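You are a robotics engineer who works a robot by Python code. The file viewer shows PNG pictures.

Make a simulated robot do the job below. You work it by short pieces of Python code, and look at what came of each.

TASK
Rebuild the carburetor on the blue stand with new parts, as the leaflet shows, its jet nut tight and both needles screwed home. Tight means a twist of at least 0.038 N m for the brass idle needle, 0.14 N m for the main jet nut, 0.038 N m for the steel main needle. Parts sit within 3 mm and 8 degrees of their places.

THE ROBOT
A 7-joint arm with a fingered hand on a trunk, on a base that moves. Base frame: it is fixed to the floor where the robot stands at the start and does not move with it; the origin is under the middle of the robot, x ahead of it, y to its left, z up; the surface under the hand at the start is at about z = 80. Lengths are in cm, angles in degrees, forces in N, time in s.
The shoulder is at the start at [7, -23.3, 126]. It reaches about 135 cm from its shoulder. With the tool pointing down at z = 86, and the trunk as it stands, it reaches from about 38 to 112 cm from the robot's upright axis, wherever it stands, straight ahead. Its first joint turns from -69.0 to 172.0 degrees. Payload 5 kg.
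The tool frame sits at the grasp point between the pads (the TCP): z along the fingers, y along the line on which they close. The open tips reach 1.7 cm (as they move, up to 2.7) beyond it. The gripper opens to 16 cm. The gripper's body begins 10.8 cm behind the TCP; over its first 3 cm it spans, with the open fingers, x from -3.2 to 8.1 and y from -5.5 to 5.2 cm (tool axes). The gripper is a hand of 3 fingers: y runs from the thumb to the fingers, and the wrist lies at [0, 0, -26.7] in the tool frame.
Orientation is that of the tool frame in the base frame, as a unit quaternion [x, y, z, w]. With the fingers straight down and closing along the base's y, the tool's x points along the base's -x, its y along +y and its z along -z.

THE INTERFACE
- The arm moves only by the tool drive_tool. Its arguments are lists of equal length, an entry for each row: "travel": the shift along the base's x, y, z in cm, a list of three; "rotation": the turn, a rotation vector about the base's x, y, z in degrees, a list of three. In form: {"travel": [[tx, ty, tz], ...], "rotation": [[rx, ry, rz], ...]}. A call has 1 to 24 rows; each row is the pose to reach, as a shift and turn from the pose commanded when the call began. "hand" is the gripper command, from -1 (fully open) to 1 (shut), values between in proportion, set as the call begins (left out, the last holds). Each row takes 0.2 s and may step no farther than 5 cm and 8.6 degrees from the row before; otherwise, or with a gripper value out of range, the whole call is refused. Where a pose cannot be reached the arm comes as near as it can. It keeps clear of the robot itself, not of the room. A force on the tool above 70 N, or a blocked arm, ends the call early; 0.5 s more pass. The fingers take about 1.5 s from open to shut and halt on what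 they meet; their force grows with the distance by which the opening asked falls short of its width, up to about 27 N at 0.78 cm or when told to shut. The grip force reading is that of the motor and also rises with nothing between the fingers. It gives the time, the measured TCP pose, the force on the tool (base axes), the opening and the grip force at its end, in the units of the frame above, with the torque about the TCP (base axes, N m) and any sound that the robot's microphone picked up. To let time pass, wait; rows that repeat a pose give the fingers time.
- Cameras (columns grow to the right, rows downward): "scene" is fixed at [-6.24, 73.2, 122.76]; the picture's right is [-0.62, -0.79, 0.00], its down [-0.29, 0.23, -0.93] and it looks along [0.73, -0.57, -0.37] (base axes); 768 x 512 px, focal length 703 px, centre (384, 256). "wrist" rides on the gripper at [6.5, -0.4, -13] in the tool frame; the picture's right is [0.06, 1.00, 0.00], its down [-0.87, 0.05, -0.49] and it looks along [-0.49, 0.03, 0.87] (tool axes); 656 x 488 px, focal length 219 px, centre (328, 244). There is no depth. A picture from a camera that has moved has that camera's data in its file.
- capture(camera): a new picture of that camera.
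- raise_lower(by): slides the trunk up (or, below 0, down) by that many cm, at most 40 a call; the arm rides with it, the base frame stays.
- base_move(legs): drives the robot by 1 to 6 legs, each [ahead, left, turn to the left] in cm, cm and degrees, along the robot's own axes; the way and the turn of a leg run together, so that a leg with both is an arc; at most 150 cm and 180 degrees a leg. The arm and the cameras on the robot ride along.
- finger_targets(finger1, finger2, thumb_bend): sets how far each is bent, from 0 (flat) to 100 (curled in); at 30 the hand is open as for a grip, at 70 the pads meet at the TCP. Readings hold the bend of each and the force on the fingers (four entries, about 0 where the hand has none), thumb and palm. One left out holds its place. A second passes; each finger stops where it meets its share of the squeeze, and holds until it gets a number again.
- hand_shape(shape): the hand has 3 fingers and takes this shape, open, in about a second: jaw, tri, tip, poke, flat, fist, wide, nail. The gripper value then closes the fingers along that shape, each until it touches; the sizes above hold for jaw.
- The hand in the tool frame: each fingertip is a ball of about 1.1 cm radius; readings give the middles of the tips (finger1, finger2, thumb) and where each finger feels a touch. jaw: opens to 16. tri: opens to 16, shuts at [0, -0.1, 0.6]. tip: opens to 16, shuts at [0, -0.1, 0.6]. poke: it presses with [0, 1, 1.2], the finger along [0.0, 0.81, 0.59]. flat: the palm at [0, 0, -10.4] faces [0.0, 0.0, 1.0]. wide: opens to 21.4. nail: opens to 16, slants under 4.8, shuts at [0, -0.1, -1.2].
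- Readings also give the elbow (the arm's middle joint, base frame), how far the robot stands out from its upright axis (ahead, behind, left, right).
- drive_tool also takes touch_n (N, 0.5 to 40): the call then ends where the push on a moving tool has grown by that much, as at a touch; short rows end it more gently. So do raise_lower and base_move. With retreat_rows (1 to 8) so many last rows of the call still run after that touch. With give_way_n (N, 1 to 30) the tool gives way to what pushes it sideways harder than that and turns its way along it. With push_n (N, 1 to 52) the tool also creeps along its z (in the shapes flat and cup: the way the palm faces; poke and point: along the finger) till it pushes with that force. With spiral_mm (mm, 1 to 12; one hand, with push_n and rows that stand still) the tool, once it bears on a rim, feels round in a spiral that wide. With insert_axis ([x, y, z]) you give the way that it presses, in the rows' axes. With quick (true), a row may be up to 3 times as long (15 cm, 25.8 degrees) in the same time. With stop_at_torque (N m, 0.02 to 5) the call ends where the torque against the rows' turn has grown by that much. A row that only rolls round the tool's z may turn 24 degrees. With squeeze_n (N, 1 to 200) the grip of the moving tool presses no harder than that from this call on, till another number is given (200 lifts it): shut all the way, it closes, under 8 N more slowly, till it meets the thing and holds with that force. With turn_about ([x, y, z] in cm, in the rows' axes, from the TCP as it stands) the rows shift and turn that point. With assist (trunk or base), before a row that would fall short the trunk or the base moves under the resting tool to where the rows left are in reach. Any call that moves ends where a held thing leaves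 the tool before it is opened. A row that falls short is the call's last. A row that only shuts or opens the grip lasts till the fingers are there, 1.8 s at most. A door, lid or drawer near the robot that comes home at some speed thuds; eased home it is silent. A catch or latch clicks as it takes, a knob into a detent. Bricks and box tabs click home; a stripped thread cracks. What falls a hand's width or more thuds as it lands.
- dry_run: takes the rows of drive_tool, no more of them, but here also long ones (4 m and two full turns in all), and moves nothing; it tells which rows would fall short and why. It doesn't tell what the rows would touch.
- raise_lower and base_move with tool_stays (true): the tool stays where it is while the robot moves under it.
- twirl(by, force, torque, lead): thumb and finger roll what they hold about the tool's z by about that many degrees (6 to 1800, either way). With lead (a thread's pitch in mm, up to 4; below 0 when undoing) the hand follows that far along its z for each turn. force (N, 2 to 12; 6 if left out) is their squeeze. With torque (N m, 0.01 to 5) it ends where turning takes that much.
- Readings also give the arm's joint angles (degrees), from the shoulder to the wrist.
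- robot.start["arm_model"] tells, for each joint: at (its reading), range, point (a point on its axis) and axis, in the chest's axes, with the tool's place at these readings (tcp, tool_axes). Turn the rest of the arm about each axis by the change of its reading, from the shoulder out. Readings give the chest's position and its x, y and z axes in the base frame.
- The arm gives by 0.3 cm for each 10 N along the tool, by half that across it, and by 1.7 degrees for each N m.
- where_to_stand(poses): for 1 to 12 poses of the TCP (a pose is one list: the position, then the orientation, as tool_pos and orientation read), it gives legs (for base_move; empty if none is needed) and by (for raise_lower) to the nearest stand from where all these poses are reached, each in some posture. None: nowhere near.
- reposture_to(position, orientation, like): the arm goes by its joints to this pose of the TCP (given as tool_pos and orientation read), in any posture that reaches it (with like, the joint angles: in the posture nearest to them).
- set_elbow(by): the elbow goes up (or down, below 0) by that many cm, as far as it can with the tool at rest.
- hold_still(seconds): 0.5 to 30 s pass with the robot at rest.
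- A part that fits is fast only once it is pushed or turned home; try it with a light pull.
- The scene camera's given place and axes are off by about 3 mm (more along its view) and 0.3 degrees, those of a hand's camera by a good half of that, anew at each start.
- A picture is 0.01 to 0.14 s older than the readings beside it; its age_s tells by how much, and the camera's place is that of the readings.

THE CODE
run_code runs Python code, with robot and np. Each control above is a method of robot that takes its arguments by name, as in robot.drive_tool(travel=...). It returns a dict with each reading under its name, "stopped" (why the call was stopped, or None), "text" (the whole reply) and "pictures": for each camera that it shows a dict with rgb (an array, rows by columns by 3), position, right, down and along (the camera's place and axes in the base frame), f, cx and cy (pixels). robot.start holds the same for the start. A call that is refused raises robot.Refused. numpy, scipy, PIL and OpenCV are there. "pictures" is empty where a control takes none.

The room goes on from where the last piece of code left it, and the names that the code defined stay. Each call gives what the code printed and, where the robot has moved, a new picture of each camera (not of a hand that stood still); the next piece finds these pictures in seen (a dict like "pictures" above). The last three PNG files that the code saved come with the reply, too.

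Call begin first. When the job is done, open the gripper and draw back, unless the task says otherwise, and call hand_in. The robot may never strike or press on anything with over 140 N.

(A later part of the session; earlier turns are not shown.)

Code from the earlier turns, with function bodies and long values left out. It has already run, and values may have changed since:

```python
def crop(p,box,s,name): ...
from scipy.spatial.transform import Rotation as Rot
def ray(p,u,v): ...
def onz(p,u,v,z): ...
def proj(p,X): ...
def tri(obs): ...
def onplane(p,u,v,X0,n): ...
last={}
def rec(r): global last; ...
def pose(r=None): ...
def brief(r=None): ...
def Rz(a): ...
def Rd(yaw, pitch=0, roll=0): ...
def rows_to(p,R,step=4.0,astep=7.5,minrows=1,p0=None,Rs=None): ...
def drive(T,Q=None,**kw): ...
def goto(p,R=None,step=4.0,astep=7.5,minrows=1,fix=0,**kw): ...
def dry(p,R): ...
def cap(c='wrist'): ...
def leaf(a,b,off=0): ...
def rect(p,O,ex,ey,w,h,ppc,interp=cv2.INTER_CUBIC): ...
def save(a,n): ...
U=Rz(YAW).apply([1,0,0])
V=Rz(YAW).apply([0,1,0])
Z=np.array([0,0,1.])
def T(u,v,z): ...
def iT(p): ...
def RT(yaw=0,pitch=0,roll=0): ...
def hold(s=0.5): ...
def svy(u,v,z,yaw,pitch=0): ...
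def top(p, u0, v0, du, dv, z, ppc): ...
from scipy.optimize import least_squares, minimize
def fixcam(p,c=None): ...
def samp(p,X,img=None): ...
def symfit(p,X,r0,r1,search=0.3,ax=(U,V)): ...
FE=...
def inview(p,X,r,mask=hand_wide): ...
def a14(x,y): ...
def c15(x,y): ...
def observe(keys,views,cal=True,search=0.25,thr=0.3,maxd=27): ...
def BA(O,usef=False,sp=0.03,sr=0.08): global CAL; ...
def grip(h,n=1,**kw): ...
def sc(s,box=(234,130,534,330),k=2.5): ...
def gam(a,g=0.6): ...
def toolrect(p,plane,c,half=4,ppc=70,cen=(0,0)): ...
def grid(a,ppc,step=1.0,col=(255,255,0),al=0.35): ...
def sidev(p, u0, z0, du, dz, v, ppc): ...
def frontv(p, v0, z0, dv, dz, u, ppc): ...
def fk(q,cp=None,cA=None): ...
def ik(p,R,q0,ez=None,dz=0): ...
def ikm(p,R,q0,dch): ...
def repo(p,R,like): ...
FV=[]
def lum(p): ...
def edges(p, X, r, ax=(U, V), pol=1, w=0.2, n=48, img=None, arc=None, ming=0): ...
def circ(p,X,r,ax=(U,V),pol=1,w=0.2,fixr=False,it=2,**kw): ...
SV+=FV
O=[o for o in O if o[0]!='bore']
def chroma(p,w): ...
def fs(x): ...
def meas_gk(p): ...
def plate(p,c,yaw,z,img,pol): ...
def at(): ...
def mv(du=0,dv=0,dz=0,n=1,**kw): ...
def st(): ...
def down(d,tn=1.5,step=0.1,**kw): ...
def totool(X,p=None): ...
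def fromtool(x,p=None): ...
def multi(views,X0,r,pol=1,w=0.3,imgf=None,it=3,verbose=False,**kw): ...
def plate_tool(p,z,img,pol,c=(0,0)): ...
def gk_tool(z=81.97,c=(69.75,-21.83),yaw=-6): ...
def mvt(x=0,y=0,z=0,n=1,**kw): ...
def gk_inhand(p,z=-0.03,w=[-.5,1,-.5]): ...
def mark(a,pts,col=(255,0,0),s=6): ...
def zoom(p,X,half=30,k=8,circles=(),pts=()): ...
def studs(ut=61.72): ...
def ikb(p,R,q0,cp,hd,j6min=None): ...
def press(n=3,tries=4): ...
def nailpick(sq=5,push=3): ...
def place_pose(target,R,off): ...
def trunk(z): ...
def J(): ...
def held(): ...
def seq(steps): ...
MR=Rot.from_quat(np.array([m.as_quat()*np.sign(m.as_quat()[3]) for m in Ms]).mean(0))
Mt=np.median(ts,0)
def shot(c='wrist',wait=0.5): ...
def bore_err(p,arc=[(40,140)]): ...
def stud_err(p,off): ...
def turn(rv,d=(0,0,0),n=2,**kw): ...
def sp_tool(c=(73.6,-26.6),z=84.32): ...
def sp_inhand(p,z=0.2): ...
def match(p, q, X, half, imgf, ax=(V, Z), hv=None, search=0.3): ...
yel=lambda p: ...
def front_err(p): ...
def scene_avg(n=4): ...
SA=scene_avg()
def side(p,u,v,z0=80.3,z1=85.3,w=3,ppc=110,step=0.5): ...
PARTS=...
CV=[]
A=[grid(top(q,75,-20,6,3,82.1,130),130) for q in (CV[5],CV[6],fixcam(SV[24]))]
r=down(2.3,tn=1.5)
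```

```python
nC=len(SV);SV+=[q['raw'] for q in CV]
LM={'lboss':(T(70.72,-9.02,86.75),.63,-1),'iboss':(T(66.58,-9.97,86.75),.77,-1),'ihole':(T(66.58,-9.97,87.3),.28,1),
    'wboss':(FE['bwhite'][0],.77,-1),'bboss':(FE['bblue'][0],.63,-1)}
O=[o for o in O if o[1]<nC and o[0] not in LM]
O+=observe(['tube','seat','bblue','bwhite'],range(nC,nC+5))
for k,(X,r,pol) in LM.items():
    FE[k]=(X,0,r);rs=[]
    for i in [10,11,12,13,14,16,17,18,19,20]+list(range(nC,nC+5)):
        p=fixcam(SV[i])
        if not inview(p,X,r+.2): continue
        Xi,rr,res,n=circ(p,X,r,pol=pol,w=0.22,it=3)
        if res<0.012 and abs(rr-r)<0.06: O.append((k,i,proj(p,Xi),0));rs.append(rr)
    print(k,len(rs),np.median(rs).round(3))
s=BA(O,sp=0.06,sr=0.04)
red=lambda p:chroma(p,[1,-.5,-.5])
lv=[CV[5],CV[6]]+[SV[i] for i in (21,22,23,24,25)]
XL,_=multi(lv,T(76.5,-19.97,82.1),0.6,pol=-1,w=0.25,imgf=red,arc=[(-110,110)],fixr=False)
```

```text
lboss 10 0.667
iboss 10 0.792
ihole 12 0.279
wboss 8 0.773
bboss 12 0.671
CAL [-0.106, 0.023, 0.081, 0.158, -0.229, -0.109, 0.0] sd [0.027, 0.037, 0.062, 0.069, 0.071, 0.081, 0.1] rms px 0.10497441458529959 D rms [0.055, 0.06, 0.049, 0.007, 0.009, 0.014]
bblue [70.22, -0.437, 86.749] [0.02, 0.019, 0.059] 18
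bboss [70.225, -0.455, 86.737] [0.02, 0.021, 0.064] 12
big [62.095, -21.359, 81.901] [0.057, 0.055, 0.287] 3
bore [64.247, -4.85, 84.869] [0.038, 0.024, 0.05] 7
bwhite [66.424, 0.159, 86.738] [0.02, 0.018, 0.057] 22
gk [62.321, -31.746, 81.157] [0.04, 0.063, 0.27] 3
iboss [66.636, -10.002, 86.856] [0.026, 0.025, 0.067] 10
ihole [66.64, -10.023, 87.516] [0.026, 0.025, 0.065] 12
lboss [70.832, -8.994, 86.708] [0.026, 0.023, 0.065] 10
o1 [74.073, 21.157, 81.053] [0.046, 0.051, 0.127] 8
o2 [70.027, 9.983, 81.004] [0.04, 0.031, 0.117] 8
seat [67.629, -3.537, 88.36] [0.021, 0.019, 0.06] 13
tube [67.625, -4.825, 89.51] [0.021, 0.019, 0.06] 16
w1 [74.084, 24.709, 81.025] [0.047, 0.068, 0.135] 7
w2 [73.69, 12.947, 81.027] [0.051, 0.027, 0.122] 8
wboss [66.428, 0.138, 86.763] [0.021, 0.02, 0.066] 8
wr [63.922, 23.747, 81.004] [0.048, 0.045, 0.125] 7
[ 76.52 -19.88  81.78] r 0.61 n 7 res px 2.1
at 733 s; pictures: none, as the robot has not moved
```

```python
rec(robot.hand_shape(shape='wide'))
goto(T(72,-21,90),RT(120));goto(T(75,-20,86),RT(178));a1=shot()
goto(T(75,-20,89),RT(178));goto(T(72,-21,90),RT(90));goto(T(74,-20,88),RT(1.5))
rec(robot.hand_shape(shape='nail'));grip(0.6)
goto(T(75.1,-20,84.5),RT(1.5));a2=shot()
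def multi_far(views,X0,r,imgf,pol=-1,span=85,fixr=True,w=0.25):
    X=np.array(X0,float)
    for k in range(3):
        obs=[]
        for p in views:
            p=fixcam(p);d=iT(X-p['position']);a=np.degrees(np.arctan2(d[1],d[0]))
            Xi,rr,res,n=circ(p,X,r,pol=pol,w=w,img=imgf(p),arc=[(a-span,a+span)],fixr=fixr,n=72)
            if res<0.03: obs.append((p,*proj(p,Xi)))
        X,resid=tri(obs)
    print(iT(X),len(obs),np.abs(resid).max());return X
XL=multi_far(lv+[a1,a2],T(76.5,-19.95,82.0),0.6,red)
save(np.hstack([zoom(a1,T(75.5,-20,81.6),35,9,[(XL,.6,None,(255,255,0))]),zoom(a2,T(75.5,-20,81.6),35,9,[(XL,.6,None,(255,255,0))])]),'a.png')
q=fixcam(SV[16]);save(np.hstack([grid(rect(q,T(77.5,-19.75,83),-U,-Z,4.5,2.5,150),150,.5) for q in (fixcam(SV[13]),CV[3])]),'b.png')
```

```text
[ 76.47 -19.93  81.93] 9 2.4
at 750 s; pictures: scene, wrist, a.png, b.png
```

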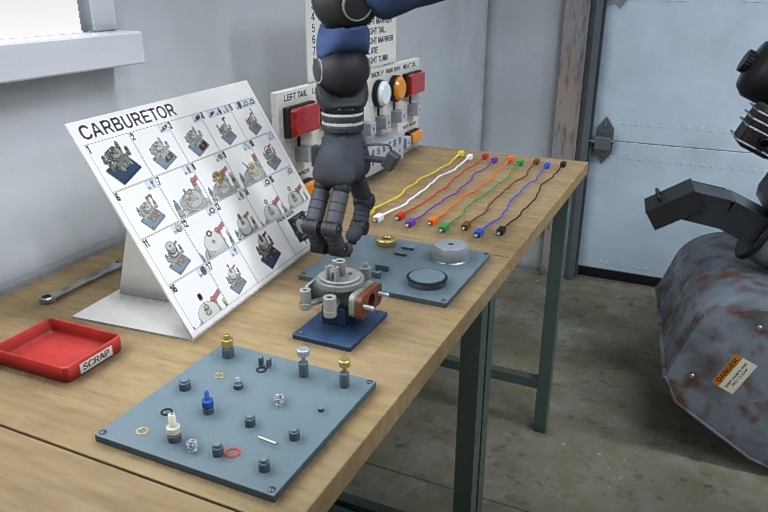

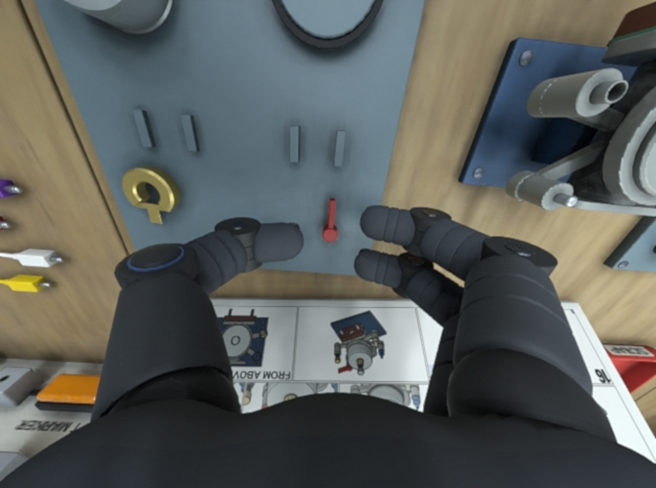

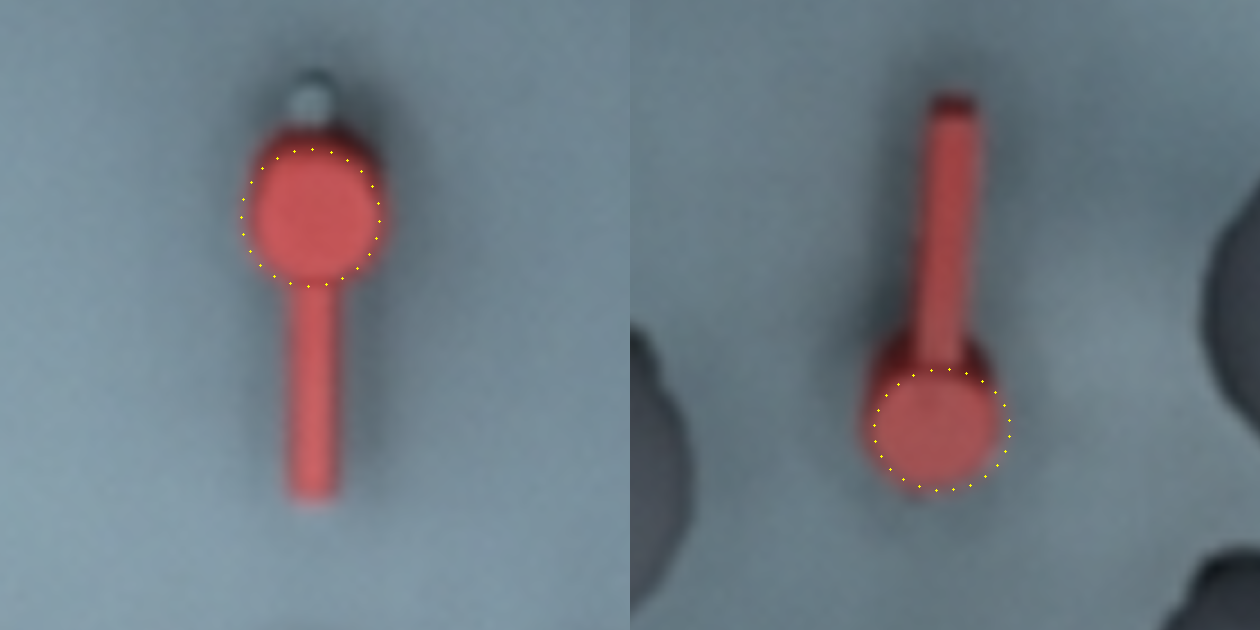

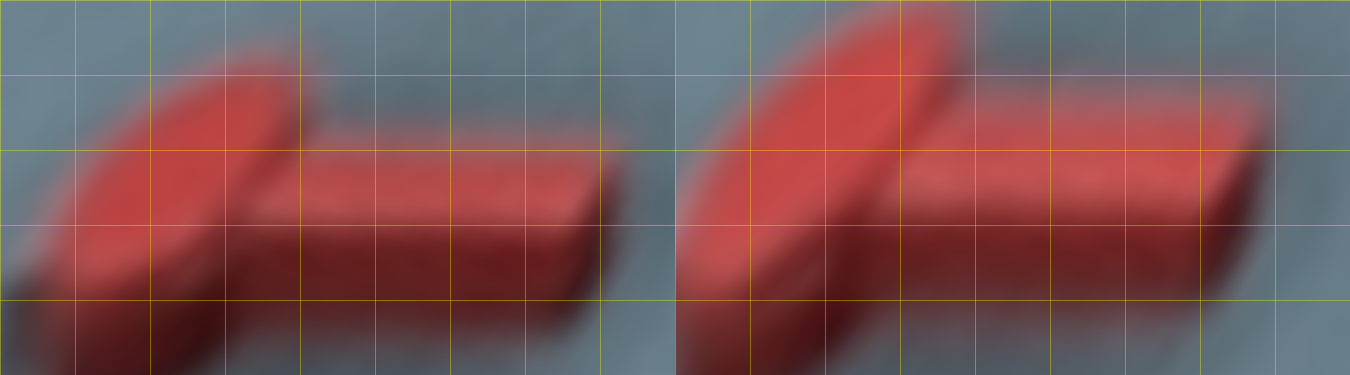

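```python
def unzoom(p,X,half,k,x,y): 
    c=proj(p,X);return (c[0]-half+x/k,c[1]-half+y/k)
Xz=T(75.5,-20,81.6)
def rel(p,X,x,y): # corrected by where the hub's top centre really shows
    return unzoom(p,Xz,35,9,x,y)
hub,_=tri([(a1,*unzoom(a1,Xz,35,9,316,220)),(a2,*unzoom(a2,Xz,35,9,933-630,432))]);print('hub top',iT(hub))
end,_=tri([(a1,*unzoom(a1,Xz,35,9,314,500)),(a2,*unzoom(a2,Xz,35,9,954-630,118))]);print('blade end top',iT(end))
b=onplane(a2,*unzoom(a2,Xz,35,9,954-630,93),end,U);print('blade end bottom',iT(b))
b=onplane(a1,*unzoom(a1,Xz,35,9,316,124),hub+U*0.6,U);print('hub bottom',iT(b))
```

```text
hub top [ 76.47 -20.    81.95]
blade end top [ 73.7  -20.07  81.65]
blade end bottom [ 73.7  -20.09  80.98]
hub bottom [ 77.07 -19.96  81.04]
at 750 s; pictures: none, as the robot has not moved
```

```python
def far_circ(p,X,r,img,pol=-1,span=85,w=0.3):
    d=iT(X-p['position']);a=np.degrees(np.arctan2(d[1],d[0]))
    return circ(p,X,r,pol=pol,w=w,img=img,arc=[(a-span,a+span)],fixr=True,n=72,it=3)
def servo(meas,want,tol=(0.06,0.06,0.08),n=8,**kw):
    # meas(p)-> world point of the target as this picture shows it ; want: where it shall be in the tool frame
    for i in range(n):
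        p=shot();X=meas(p)
        tp=(p['tool'][0]+pose()[0])/2
        d=iT(X-fromtool(want,p));d[2]=(X-(tp+p['tool'][1].apply(want)))[2]
        print('  err',d)
        if (np.abs(d)<np.array(tol)).all(): break
        if i<n-1:
            r=mv(*d,n=2,**kw)
            if r['stopped']: break
    return p,d
XL=T(76.47,-19.98,81.95);RL=RT(1.5,5)
want=RL.inv().apply(T(1.42,0,0.62)+RL.apply([0,-0.1,0]));print(want)
goto(place_pose(XL+Z*1.2,RL,want),RL,step=1)
meas=lambda p: far_circ(p,XL,0.6,red(p))[0]
servo(lambda p:meas(p)+Z*1.2,want,(0.1,0.1,0.2),3)
mv(dz=-1.2,n=5,touch_n=2)
p,d=servo(meas,want,(0.08,0.1,0.06),touch_n=2)
grip(1.0,n=3,squeeze_n=4);hold(1.5);st()
p=shot();save(zoom(p,T(75.3,-20,81.6),45,10,[(XL,.6,None,(255,255,0))]),'a.png')
```

```text
[-1.47 -0.14 -0.49]
  err [-0.07  0.08  0.09]
  err [-0.15  0.07  0.13]
  err [0.01 0.01 0.03]
at [ 75.02 -19.81  81.31] F [-0.   -0.11  0.57] T [-0.02 -0.02 -0.01] gap 0.0 ff [1.0, 3.0, 0.0, 0.1, 3.9, 0.0] tips [[1.54, 0.84, -1.22], [-1.5, 0.78, -1.09], [-0.06, -1.39, -1.33]] {'touch': [[1.39, 0.12, -0.56], [-1.41, 0.07, -0.33], [-0.64, -0.6, -0.26]]}
at 759 s; pictures: scene, wrist, a.png
```

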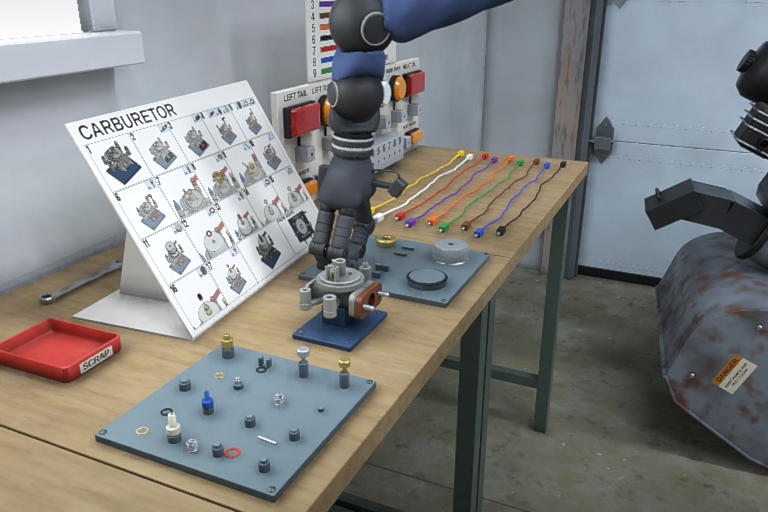

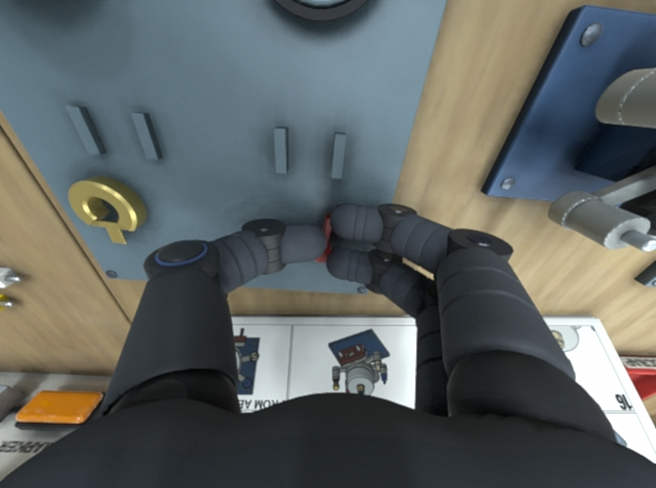

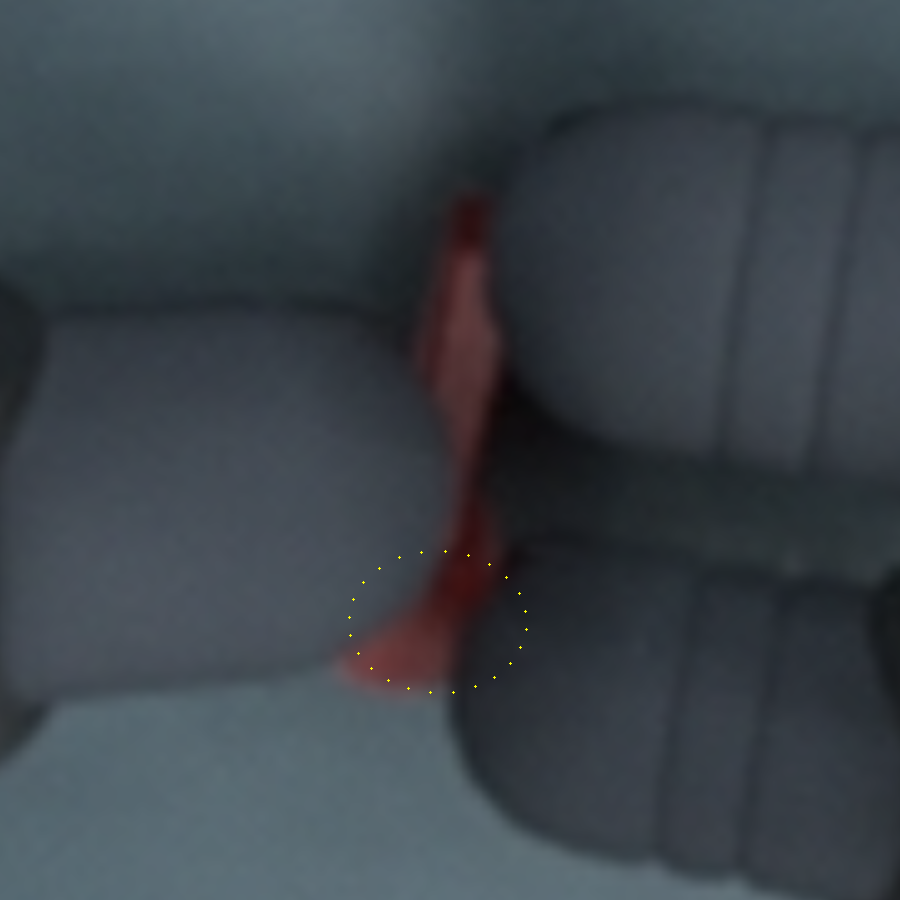

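```python
def hz(p,c=(0,0,-0.3),half=40,k=8,g=0.7,circles=(),pts=()):
    M=p['tool'][1].as_matrix()
    cs=[(fromtool(x[0],p),x[1],(M[:,0],M[:,1]),(255,255,0)) for x in circles]
    return gam(zoom(p,fromtool(c,p),half,k,cs,[fromtool(x,p) for x in pts]),g)
p0=p
mv(dz=0.4,n=4);hold(1.5);st();p1=shot()
save(np.hstack([hz(p0),hz(p1)]),'a.png')
```

```text
at [ 75.09 -19.77  81.91] F [ 0.08 -0.26 -0.11] T [-0.01 -0.   -0.03] gap 0.0 ff [0.9, 3.5, 0.0, 0.0, 4.0, 0.0] tips [[1.54, 0.84, -1.22], [-1.5, 0.78, -1.09], [-0.06, -1.39, -1.33]] {'touch': [[1.38, 0.11, -0.64], [-1.4, 0.15, -0.31], [-0.67, -0.6, -0.24]]}
at 762 s; pictures: scene, wrist, a.png
```

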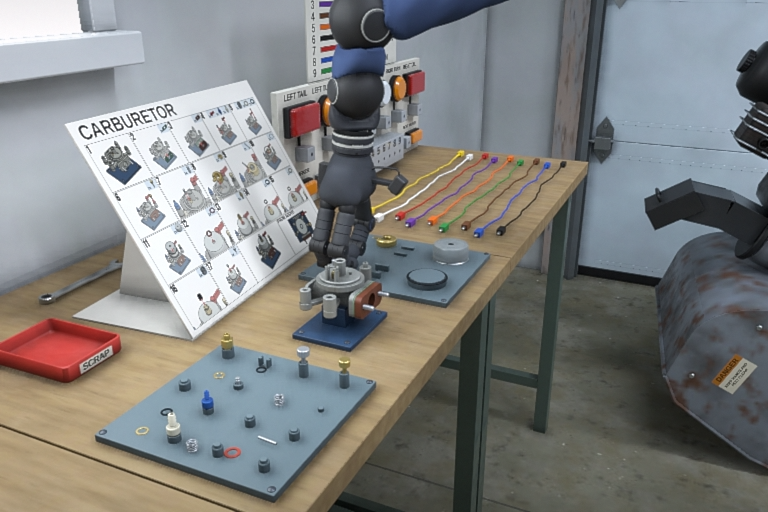

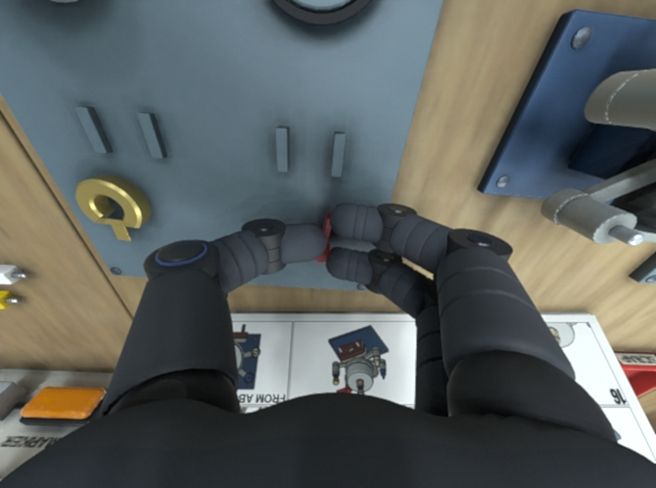

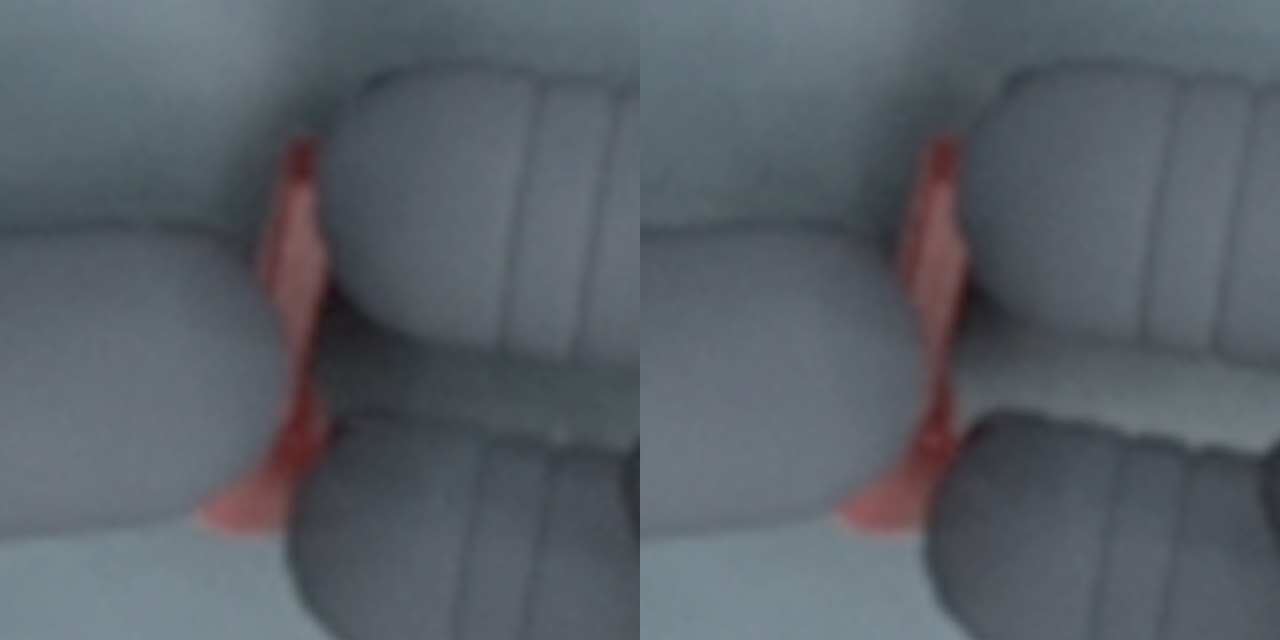

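```python
INSP=T(61,29,106)
def sview(s,c=(0,0,0),half=26,k=12,g=0.75,pts=()):
    return gam(zoom(s,fromtool(c,s),half,k,pts=[fromtool(x,s) for x in pts]),g)
def sshot(n=3):
    hold(0.5);w=cap();s=scene_avg(n)
    Rc=Rot.from_matrix(np.stack([w['right'],w['down'],w['along']],1));tR=Rc*MR.inv()
    s['tool']=((w['position']-tR.apply(Mt)+pose()[0])/2,tR);return s
dd=iT(INSP-SA['position']);VA=np.degrees(np.arctan2(dd[1],dd[0]));print(VA,np.linalg.norm(dd))
ok=seq([lambda:mv(dz=12,n=10),lambda:goto(T(66,0,98),RT(0,5),step=1.5),lambda:goto(INSP,RT(VA,5),step=1.5,astep=3)])
IV=[]
for y in (0,90,180,270):
    goto(INSP,RT(VA+y,5),astep=4);IV.append(sshot());held()
A=[sview(s,(0,0,0),30,11,pts=[(-1.45,-0.5,-0.49),(-1.55,-0.5,0.6)]) for s in IV]
save(np.vstack([np.hstack(A[:2]),np.hstack(A[2:])]),'a.png')
```

```text
-49.40966837381003 53.90442505144245
held [0.8, 3.5, 0.0, 0.0, 4.0, 0.0] 0.0 None
held [0.9, 3.3, 0.0, 0.0, 4.0, 0.1] 0.0 None
held [0.8, 3.2, 0.1, 0.0, 3.9, 0.0] 0.0 None
held [0.8, 3.2, 0.0, 0.1, 3.9, 0.0] 0.0 None
held [0.7, 3.1, 0.0, 0.0, 4.0, 0.0] 0.0 None
held [0.8, 3.1, 0.0, 0.0, 3.8, 0.1] 0.0 None
held [0.7, 3.0, 0.0, 0.1, 3.8, 0.0] 0.0 None
at 791 s; pictures: scene, wrist, a.png
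```

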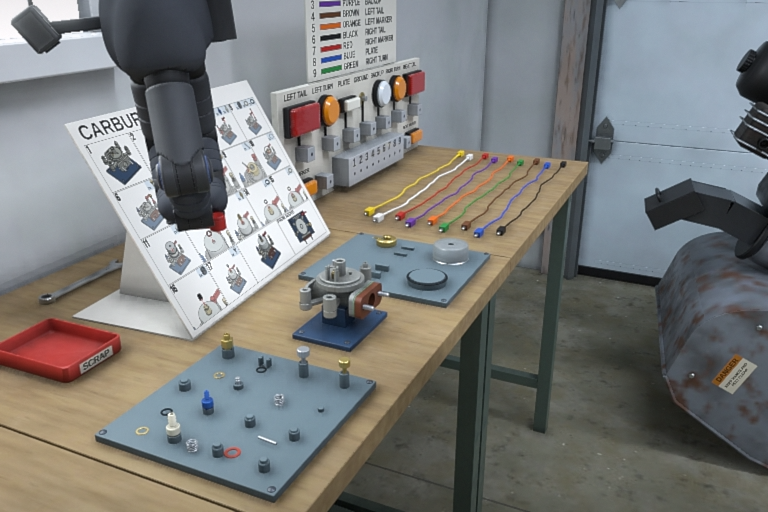

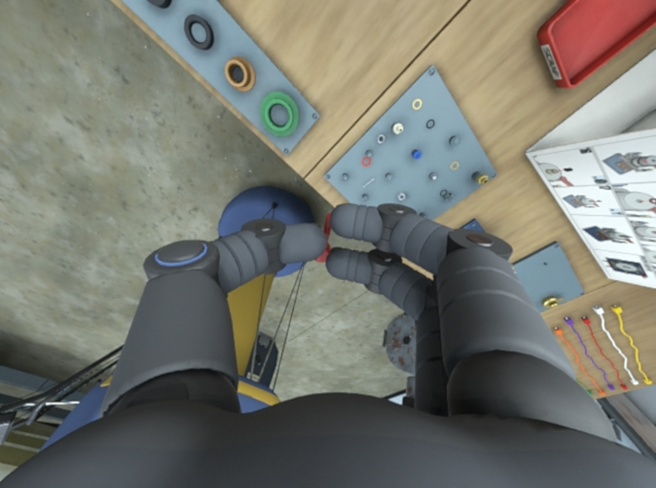

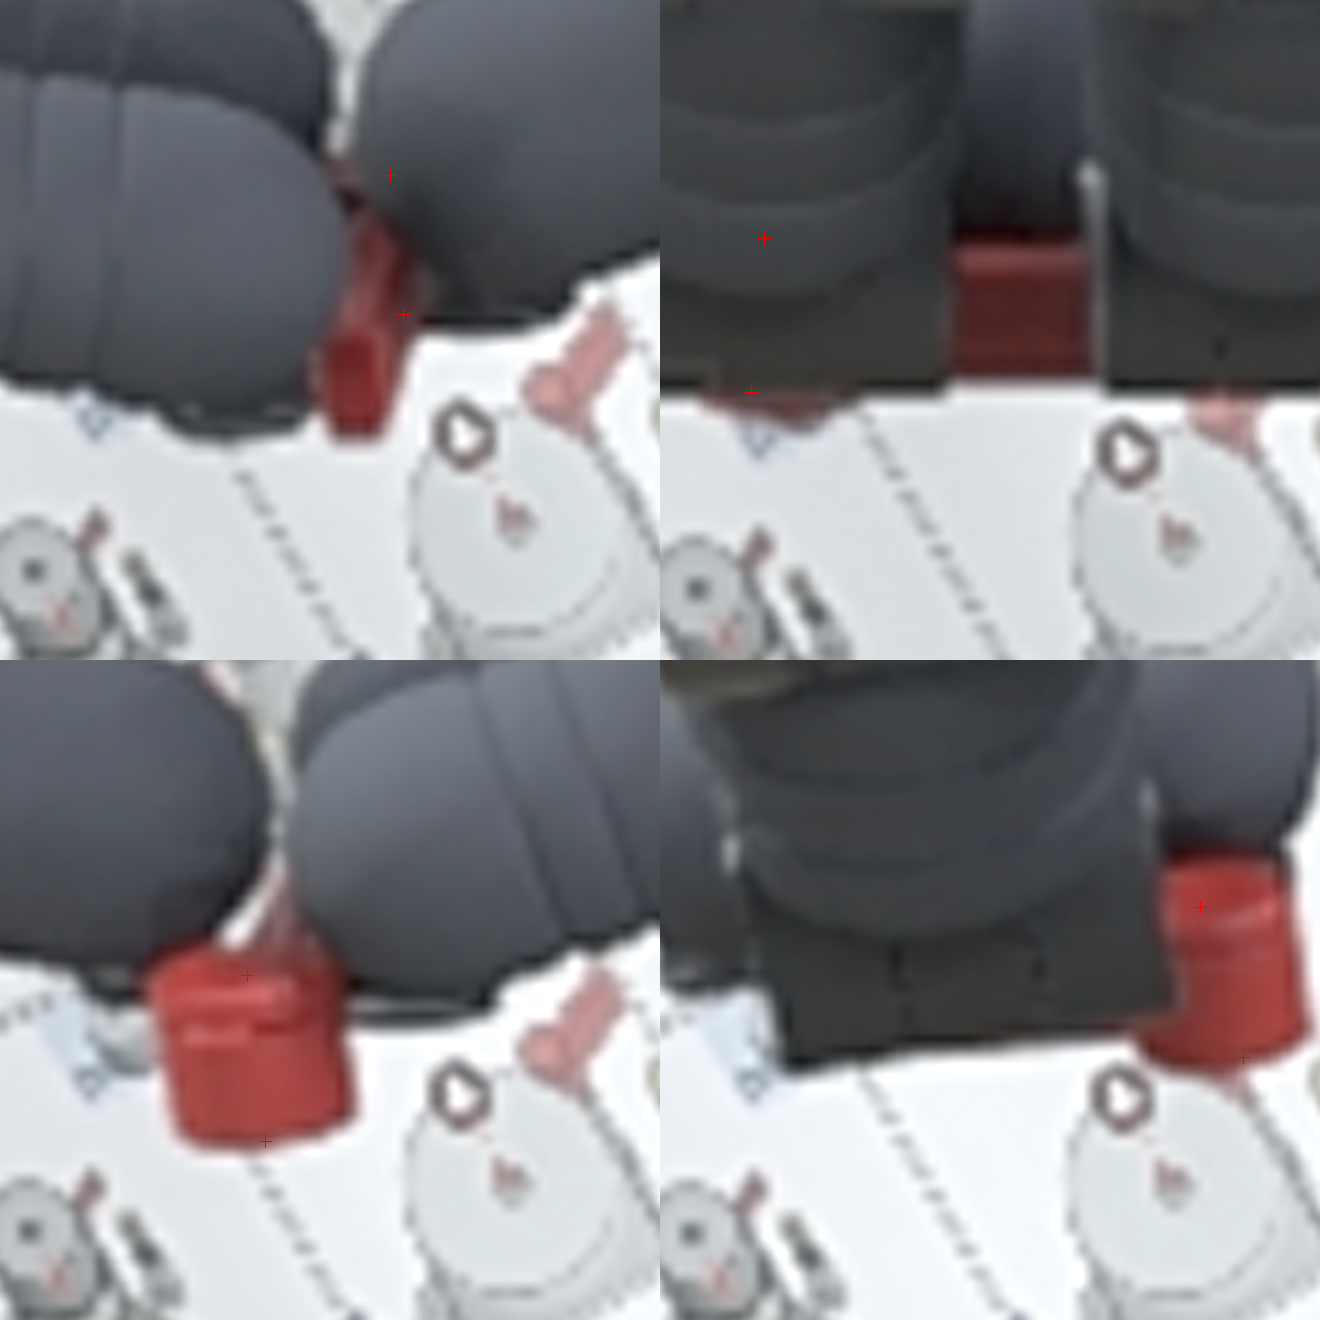

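```python
p=shot();M=p['tool'][1].as_matrix()
uv=unzoom(p1,fromtool((0,0,-0.3),p1),40,8,305,183)
print('blade end',totool(onplane(p1,*uv,fromtool([0,0,-0.43],p1),p1['tool'][1].apply([0,0,1])),p1))
RLV=RT(98.4,5);HOFF=np.array([-1.42,-0.51,0.55]);PIN=FE['lboss'][0]*[1,1,0]
ok=seq([lambda:goto(INSP,RLV,astep=4),lambda:goto(T(68,-5,97),RLV,step=1.5),lambda:goto(place_pose(PIN+Z*88.6,RLV,HOFF),RLV,step=1,touch_n=2)])
LMK={'tube':(0.47,1),'seat':(0.29,1),'bwhite':(0.38,1),'bblue':(0.27,1),'ihole':(0.28,1),'iboss':(0.79,-1),'lboss':(0.667,-1)}
def locate(p,keys,verbose=False,sp=0.045,maxres=0.015):
    ob=[]
    for k in keys:
        r,pol=LMK[k][:2];X=FE[k][0]
        Xi,rr,res,n=circ(p,X,r,pol=pol,w=0.22,it=3,**(LMK[k][2] if len(LMK[k])>2 else {}))
        if verbose: print('   ',k,iT(Xi-X).round(3).tolist(),round(rr,3),round(res,3),n)
        if res<maxres and abs(rr-r)<0.05: ob.append((X,proj(p,Xi)))
    prior=(pose()[0]-p['tool'][0])/2
    def f(d):
        q=dict(p);q['position']=p['position']+d
        return np.r_[np.ravel([(proj(q,X)-uv)/0.25 for X,uv in ob]),(d-prior)/sp]
    d=least_squares(f,np.zeros(3),loss='soft_l1').x
    q=dict(p);q['position']=p['position']+d;q['tool']=(p['tool'][0]+d,p['tool'][1]);q['nlm']=len(ob)
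    return q
p=shot();q=locate(p,LMK.keys(),True);print(iT(fromtool(HOFF,q)),iT(PIN))
save(zoom(q,FE['tube'][0]+V*-2,110,5,[(FE[k][0],LMK[k][0]) for k in LMK]),'a.png')
```

```text
blade end [ 1.24 -0.2  -0.43]
held [0.8, 3.0, 0.1, 0.1, 3.6, 0.0] 0.0 None
held [0.8, 3.0, 0.0, 0.0, 3.7, 0.1] 0.0 None
held [0.8, 3.0, 0.0, 0.1, 3.7, 0.1] 0.0 None
    tube [0.012, -0.019, 0.0] 0.417 0.009 48
    seat [-0.407, -0.056, 0.0] 0.457 0.011 48
    bwhite [-0.016, -0.016, 0.0] 0.314 0.011 27
    bblue [0.004, 0.005, 0.0] 0.222 0.006 48
    ihole [0.22, 0.034, 0.0] 0.5 0.048 32
    iboss [-0.042, 0.079, 0.0] 1.106 0.035 38
    lboss [-0.071, -0.151, 0.0] 0.472 0.02 29
[70.72 -8.92 88.73] [70.83 -8.99  0.  ]
at 809 s; pictures: scene, wrist, a.png
```

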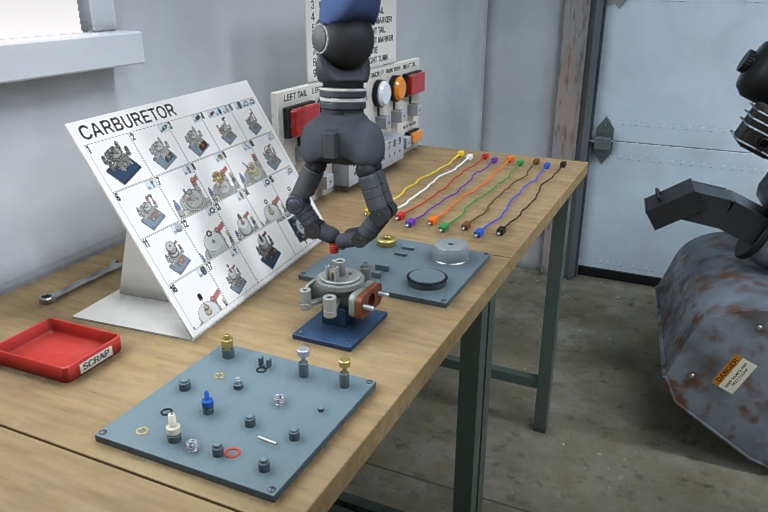

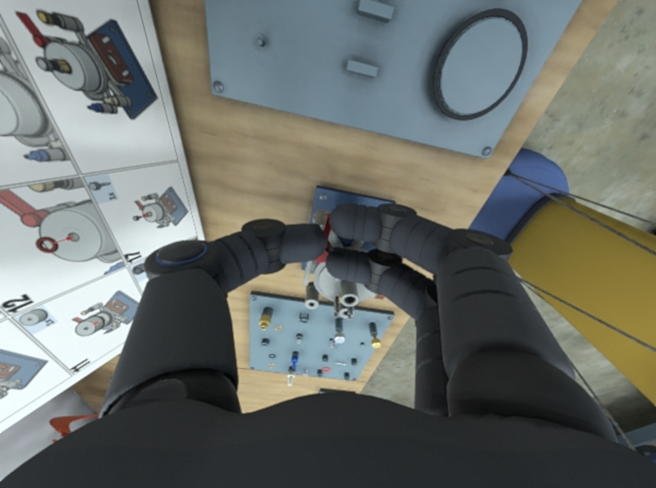

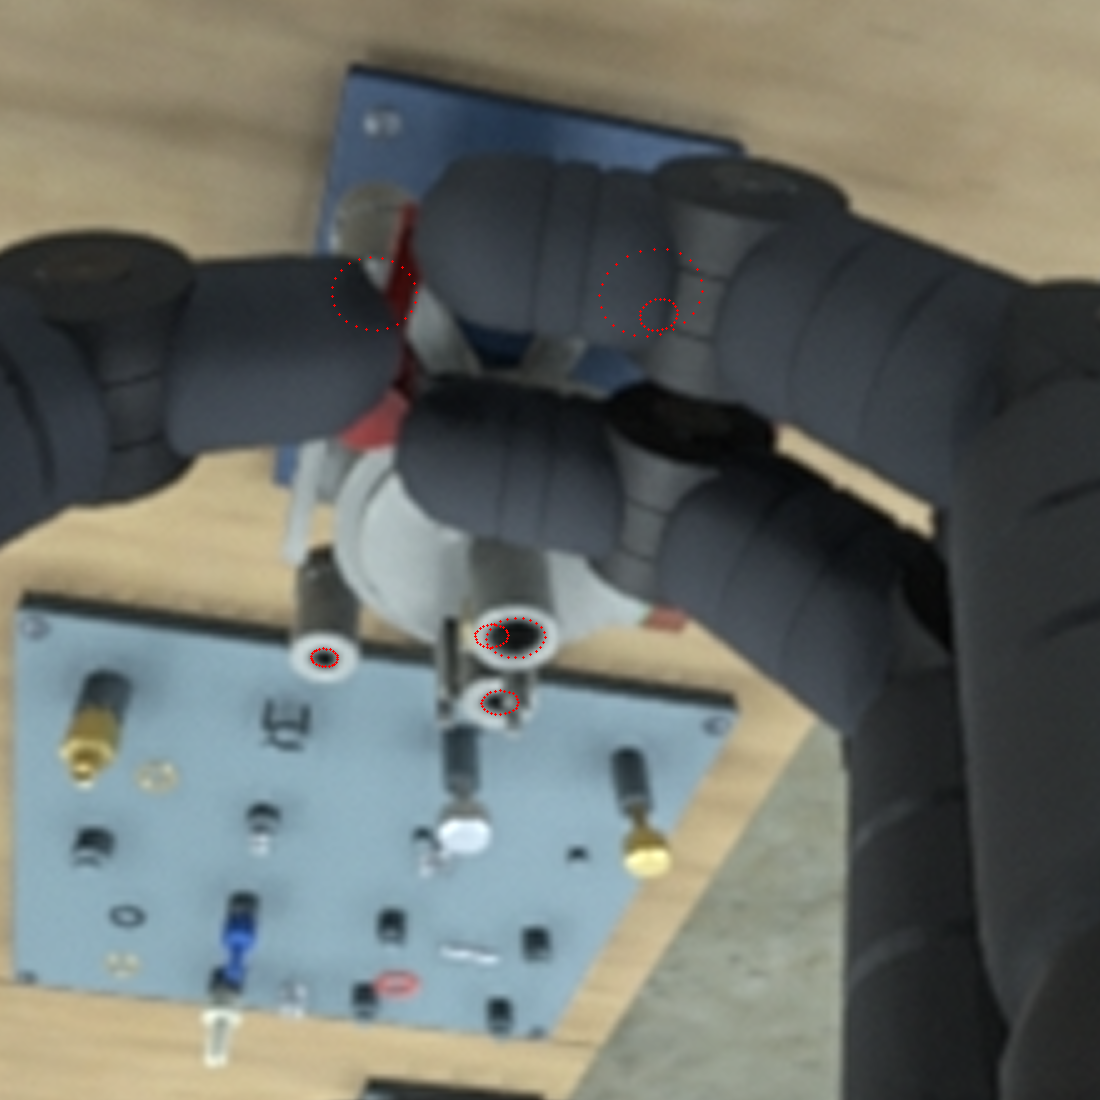

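```python
LMK.update({'tube':(0.44,1),'bblue':(0.24,1),'bwhite':(0.35,1)})
def align(target,off,keys,tol=0.04,ztol=0.1,n=8,gain=1.0,R=None,show=True):
    for i in range(n):
        q=locate(shot(),keys);d=iT(np.array(target)-fromtool(off,q))
        if show: print('  err',d.round(3).tolist(),q['nlm'])
        if np.hypot(d[0],d[1])<tol and abs(d[2])<ztol: break
        if i==n-1: break
        rv=(0,0,0) if R is None else iT((R*q['tool'][1].inv()).as_rotvec(degrees=True))
        if R is not None and np.linalg.norm(rv)<0.4: rv=(0,0,0)
        r=turn(rv,d*gain,n=max(1,int(np.linalg.norm(d)/0.3)),**({'touch_n':2} if d[2]<-0.1 else {}))
        if r['stopped']: break
    return q,d
def probe(depth,off,keys,tn=1.2,step=0.06):
    r=down(depth,tn=tn,step=step);q=locate(shot(),keys);X=iT(fromtool(off,q))
    print('probe','TOUCH' if r['stopped'] else 'free',X.round(3).tolist(),'F',iT(last['mean force']),'ff',last['finger forces']);return q,X
RLV=RT(97,5);KL=['tube','bblue']
q,d=align(PIN+Z*87.75,HOFF,KL,R=RLV)
q,X=probe(1.15,HOFF,KL)
```

```text
err [0.13, -0.078, -1.001] 2
  err [-0.031, -0.031, 0.059] 1
  err [-0.035, -0.029, 0.052] 2
  err [0.02, 0.012, 0.021] 2
probe TOUCH [70.834, -9.091, 87.517] F [-0.15 -0.25  0.51] ff [1.0, 3.3, 0.1, 0.1, 4.3, 0.0]
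at 815 s; pictures: scene, wrist
```

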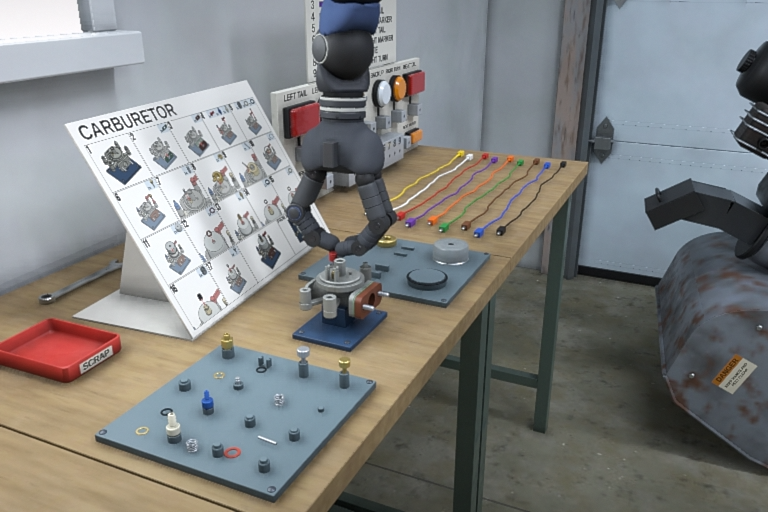

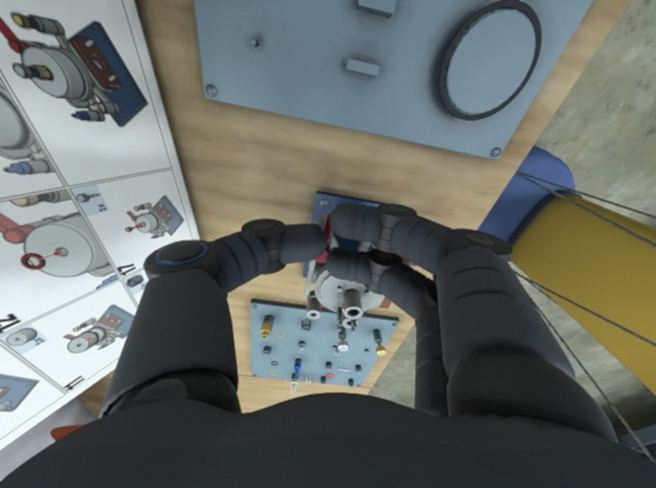

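```python
PLOG=[]
def search(C,ztop,off,keys,pts,depth=0.5,need=0.22,tn=1.2,clear=0.13,R=None,tol=0.04):
    for (a,b) in pts:
        if iT(fromtool(off))[2]<ztop+clear-0.05: mv(dz=ztop+clear-iT(fromtool(off))[2])
        q,d=align(C*[1,1,0]+T(a,b,ztop+clear),off,keys,tol=tol,ztol=0.07,n=4,show=False,R=R)
        q,X=probe(depth+clear,off,keys,tn);PLOG.append(X)
        if X[2]<ztop-need: print('IN');return True
        if last['finger forces'][4]<0.5: print('grip?');return False
    return False
search(PIN,87.5,HOFF,KL,[(0,0.02),(0,0.1),(0.09,0.03),(-0.09,0.03),(0.07,-0.06),(-0.07,-0.06)])
save(np.hstack([hz(p1),hz(shot())]),'a.png')
```

```text
probe TOUCH [70.88, -8.95, 87.631] F [ 0.25 -0.66  1.45] ff [1.3, 3.5, 0.1, 0.0, 4.6, 0.0]
probe TOUCH [70.793, -8.733, 87.629] F [0.1  0.62 1.32] ff [0.9, 4.0, 0.0, 0.1, 4.3, 0.0]
probe TOUCH [70.834, -8.97, 87.507] F [-0.28 -0.53  0.67] ff [1.2, 3.9, 0.0, 0.1, 3.8, 0.0]
probe TOUCH [70.679, -8.981, 87.568] F [0.03 0.02 0.16] ff [1.1, 3.1, 0.1, 0.0, 4.2, 0.1]
probe TOUCH [70.938, -9.095, 87.629] F [-0.75  0.56  0.38] ff [1.0, 3.8, 0.0, 0.1, 3.7, 0.0]
probe TOUCH [70.759, -9.125, 87.462] F [ 0.41  1.69 -0.52] ff [0.7, 3.1, 0.0, 0.0, 4.1, 0.0]
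at 842 s; pictures: scene, wrist, a.png
```

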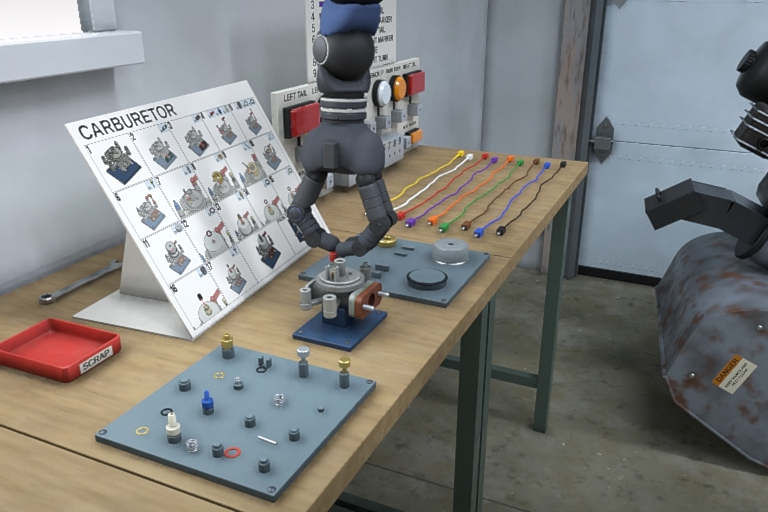

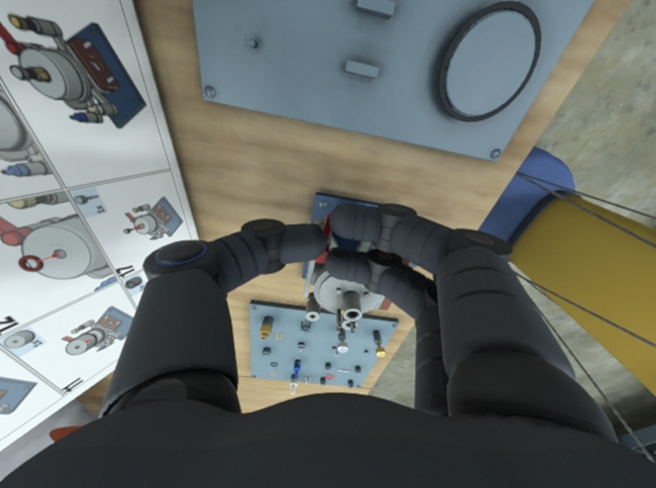

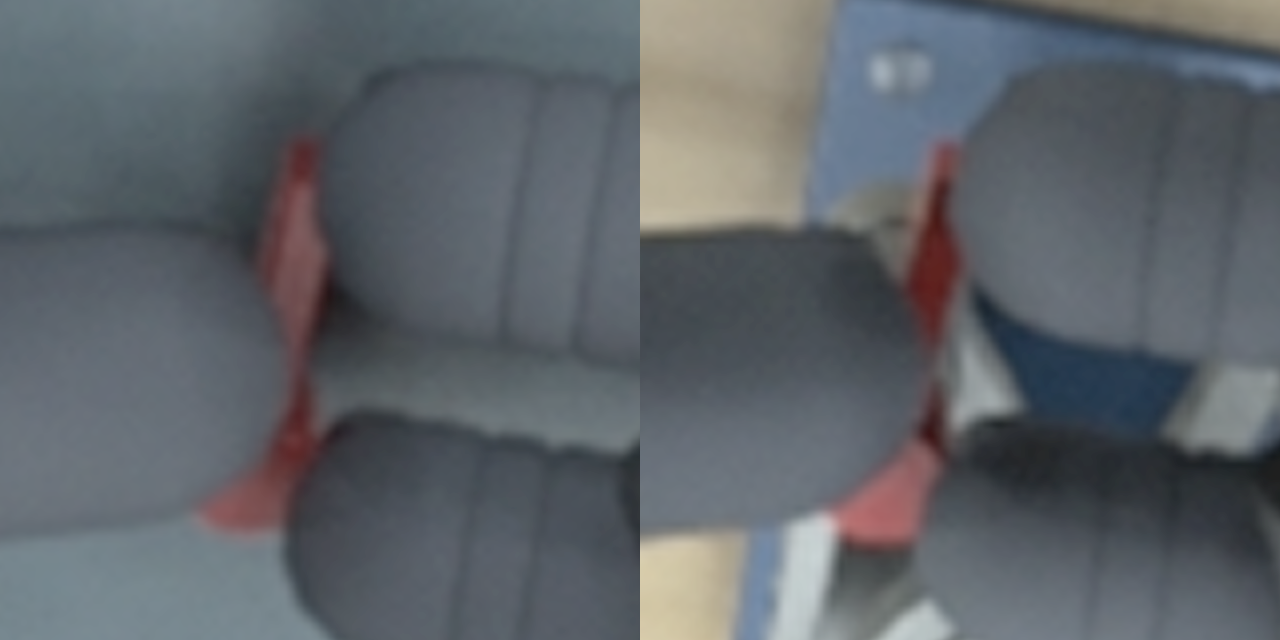

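```python
mv(du=0.02,dv=0.06);hold();st()
for i in range(3):
    q,X=probe(0.5,HOFF,KL,tn=3)
    if X[2]<86.85: break
st()
save(np.hstack([hz(shot()),gam(zoom(scene_avg(),PIN+Z*87.5,26,12),.8)[:624,:624].repeat(1,0)[np.linspace(0,623,640).astype(int)]]),'a.png')
```

```text
at [ 70.6  -10.61  87.96] F [-1.16  0.85  0.45] T [0.04 0.   0.04] gap 0.0 ff [0.5, 4.1, 0.1, 0.0, 3.2, 0.1] tips [[1.48, 0.87, -1.22], [-1.54, 0.75, -1.11], [-0.06, -1.39, -1.33]] {'touch': [[1.25, 0.12, -0.09], [-1.42, 0.01, -0.22], [-0.69, -0.61, -0.22]]}
probe free [70.867, -9.067, 86.95] F [-2.51  0.31  1.09] ff [0.7, 5.2, 0.1, 0.1, 2.8, 0.1]
probe TOUCH [70.83, -9.123, 86.997] F [-0.68  0.83  2.41] ff [1.2, 3.1, 0.1, 0.1, 4.3, 0.0]
probe TOUCH [70.842, -9.127, 86.977] F [-1.93  0.94  2.37] ff [1.5, 4.0, 0.0, 0.1, 3.6, 0.1]
at [ 70.51 -10.56  87.35] F [-1.93  0.94  2.37] T [-0.01 -0.02  0.02] gap 0.0 ff [1.5, 4.0, 0.0, 0.1, 3.6, 0.1] tips [[1.48, 0.87, -1.22], [-1.46, 0.78, -1.05], [-0.02, -1.33, -1.16]] {'touch': [[1.21, 0.24, -0.5], [-1.43, 0.1, -0.24], [-0.62, -0.63, -0.23]]}
at 849 s; pictures: scene, wrist, a.png
```

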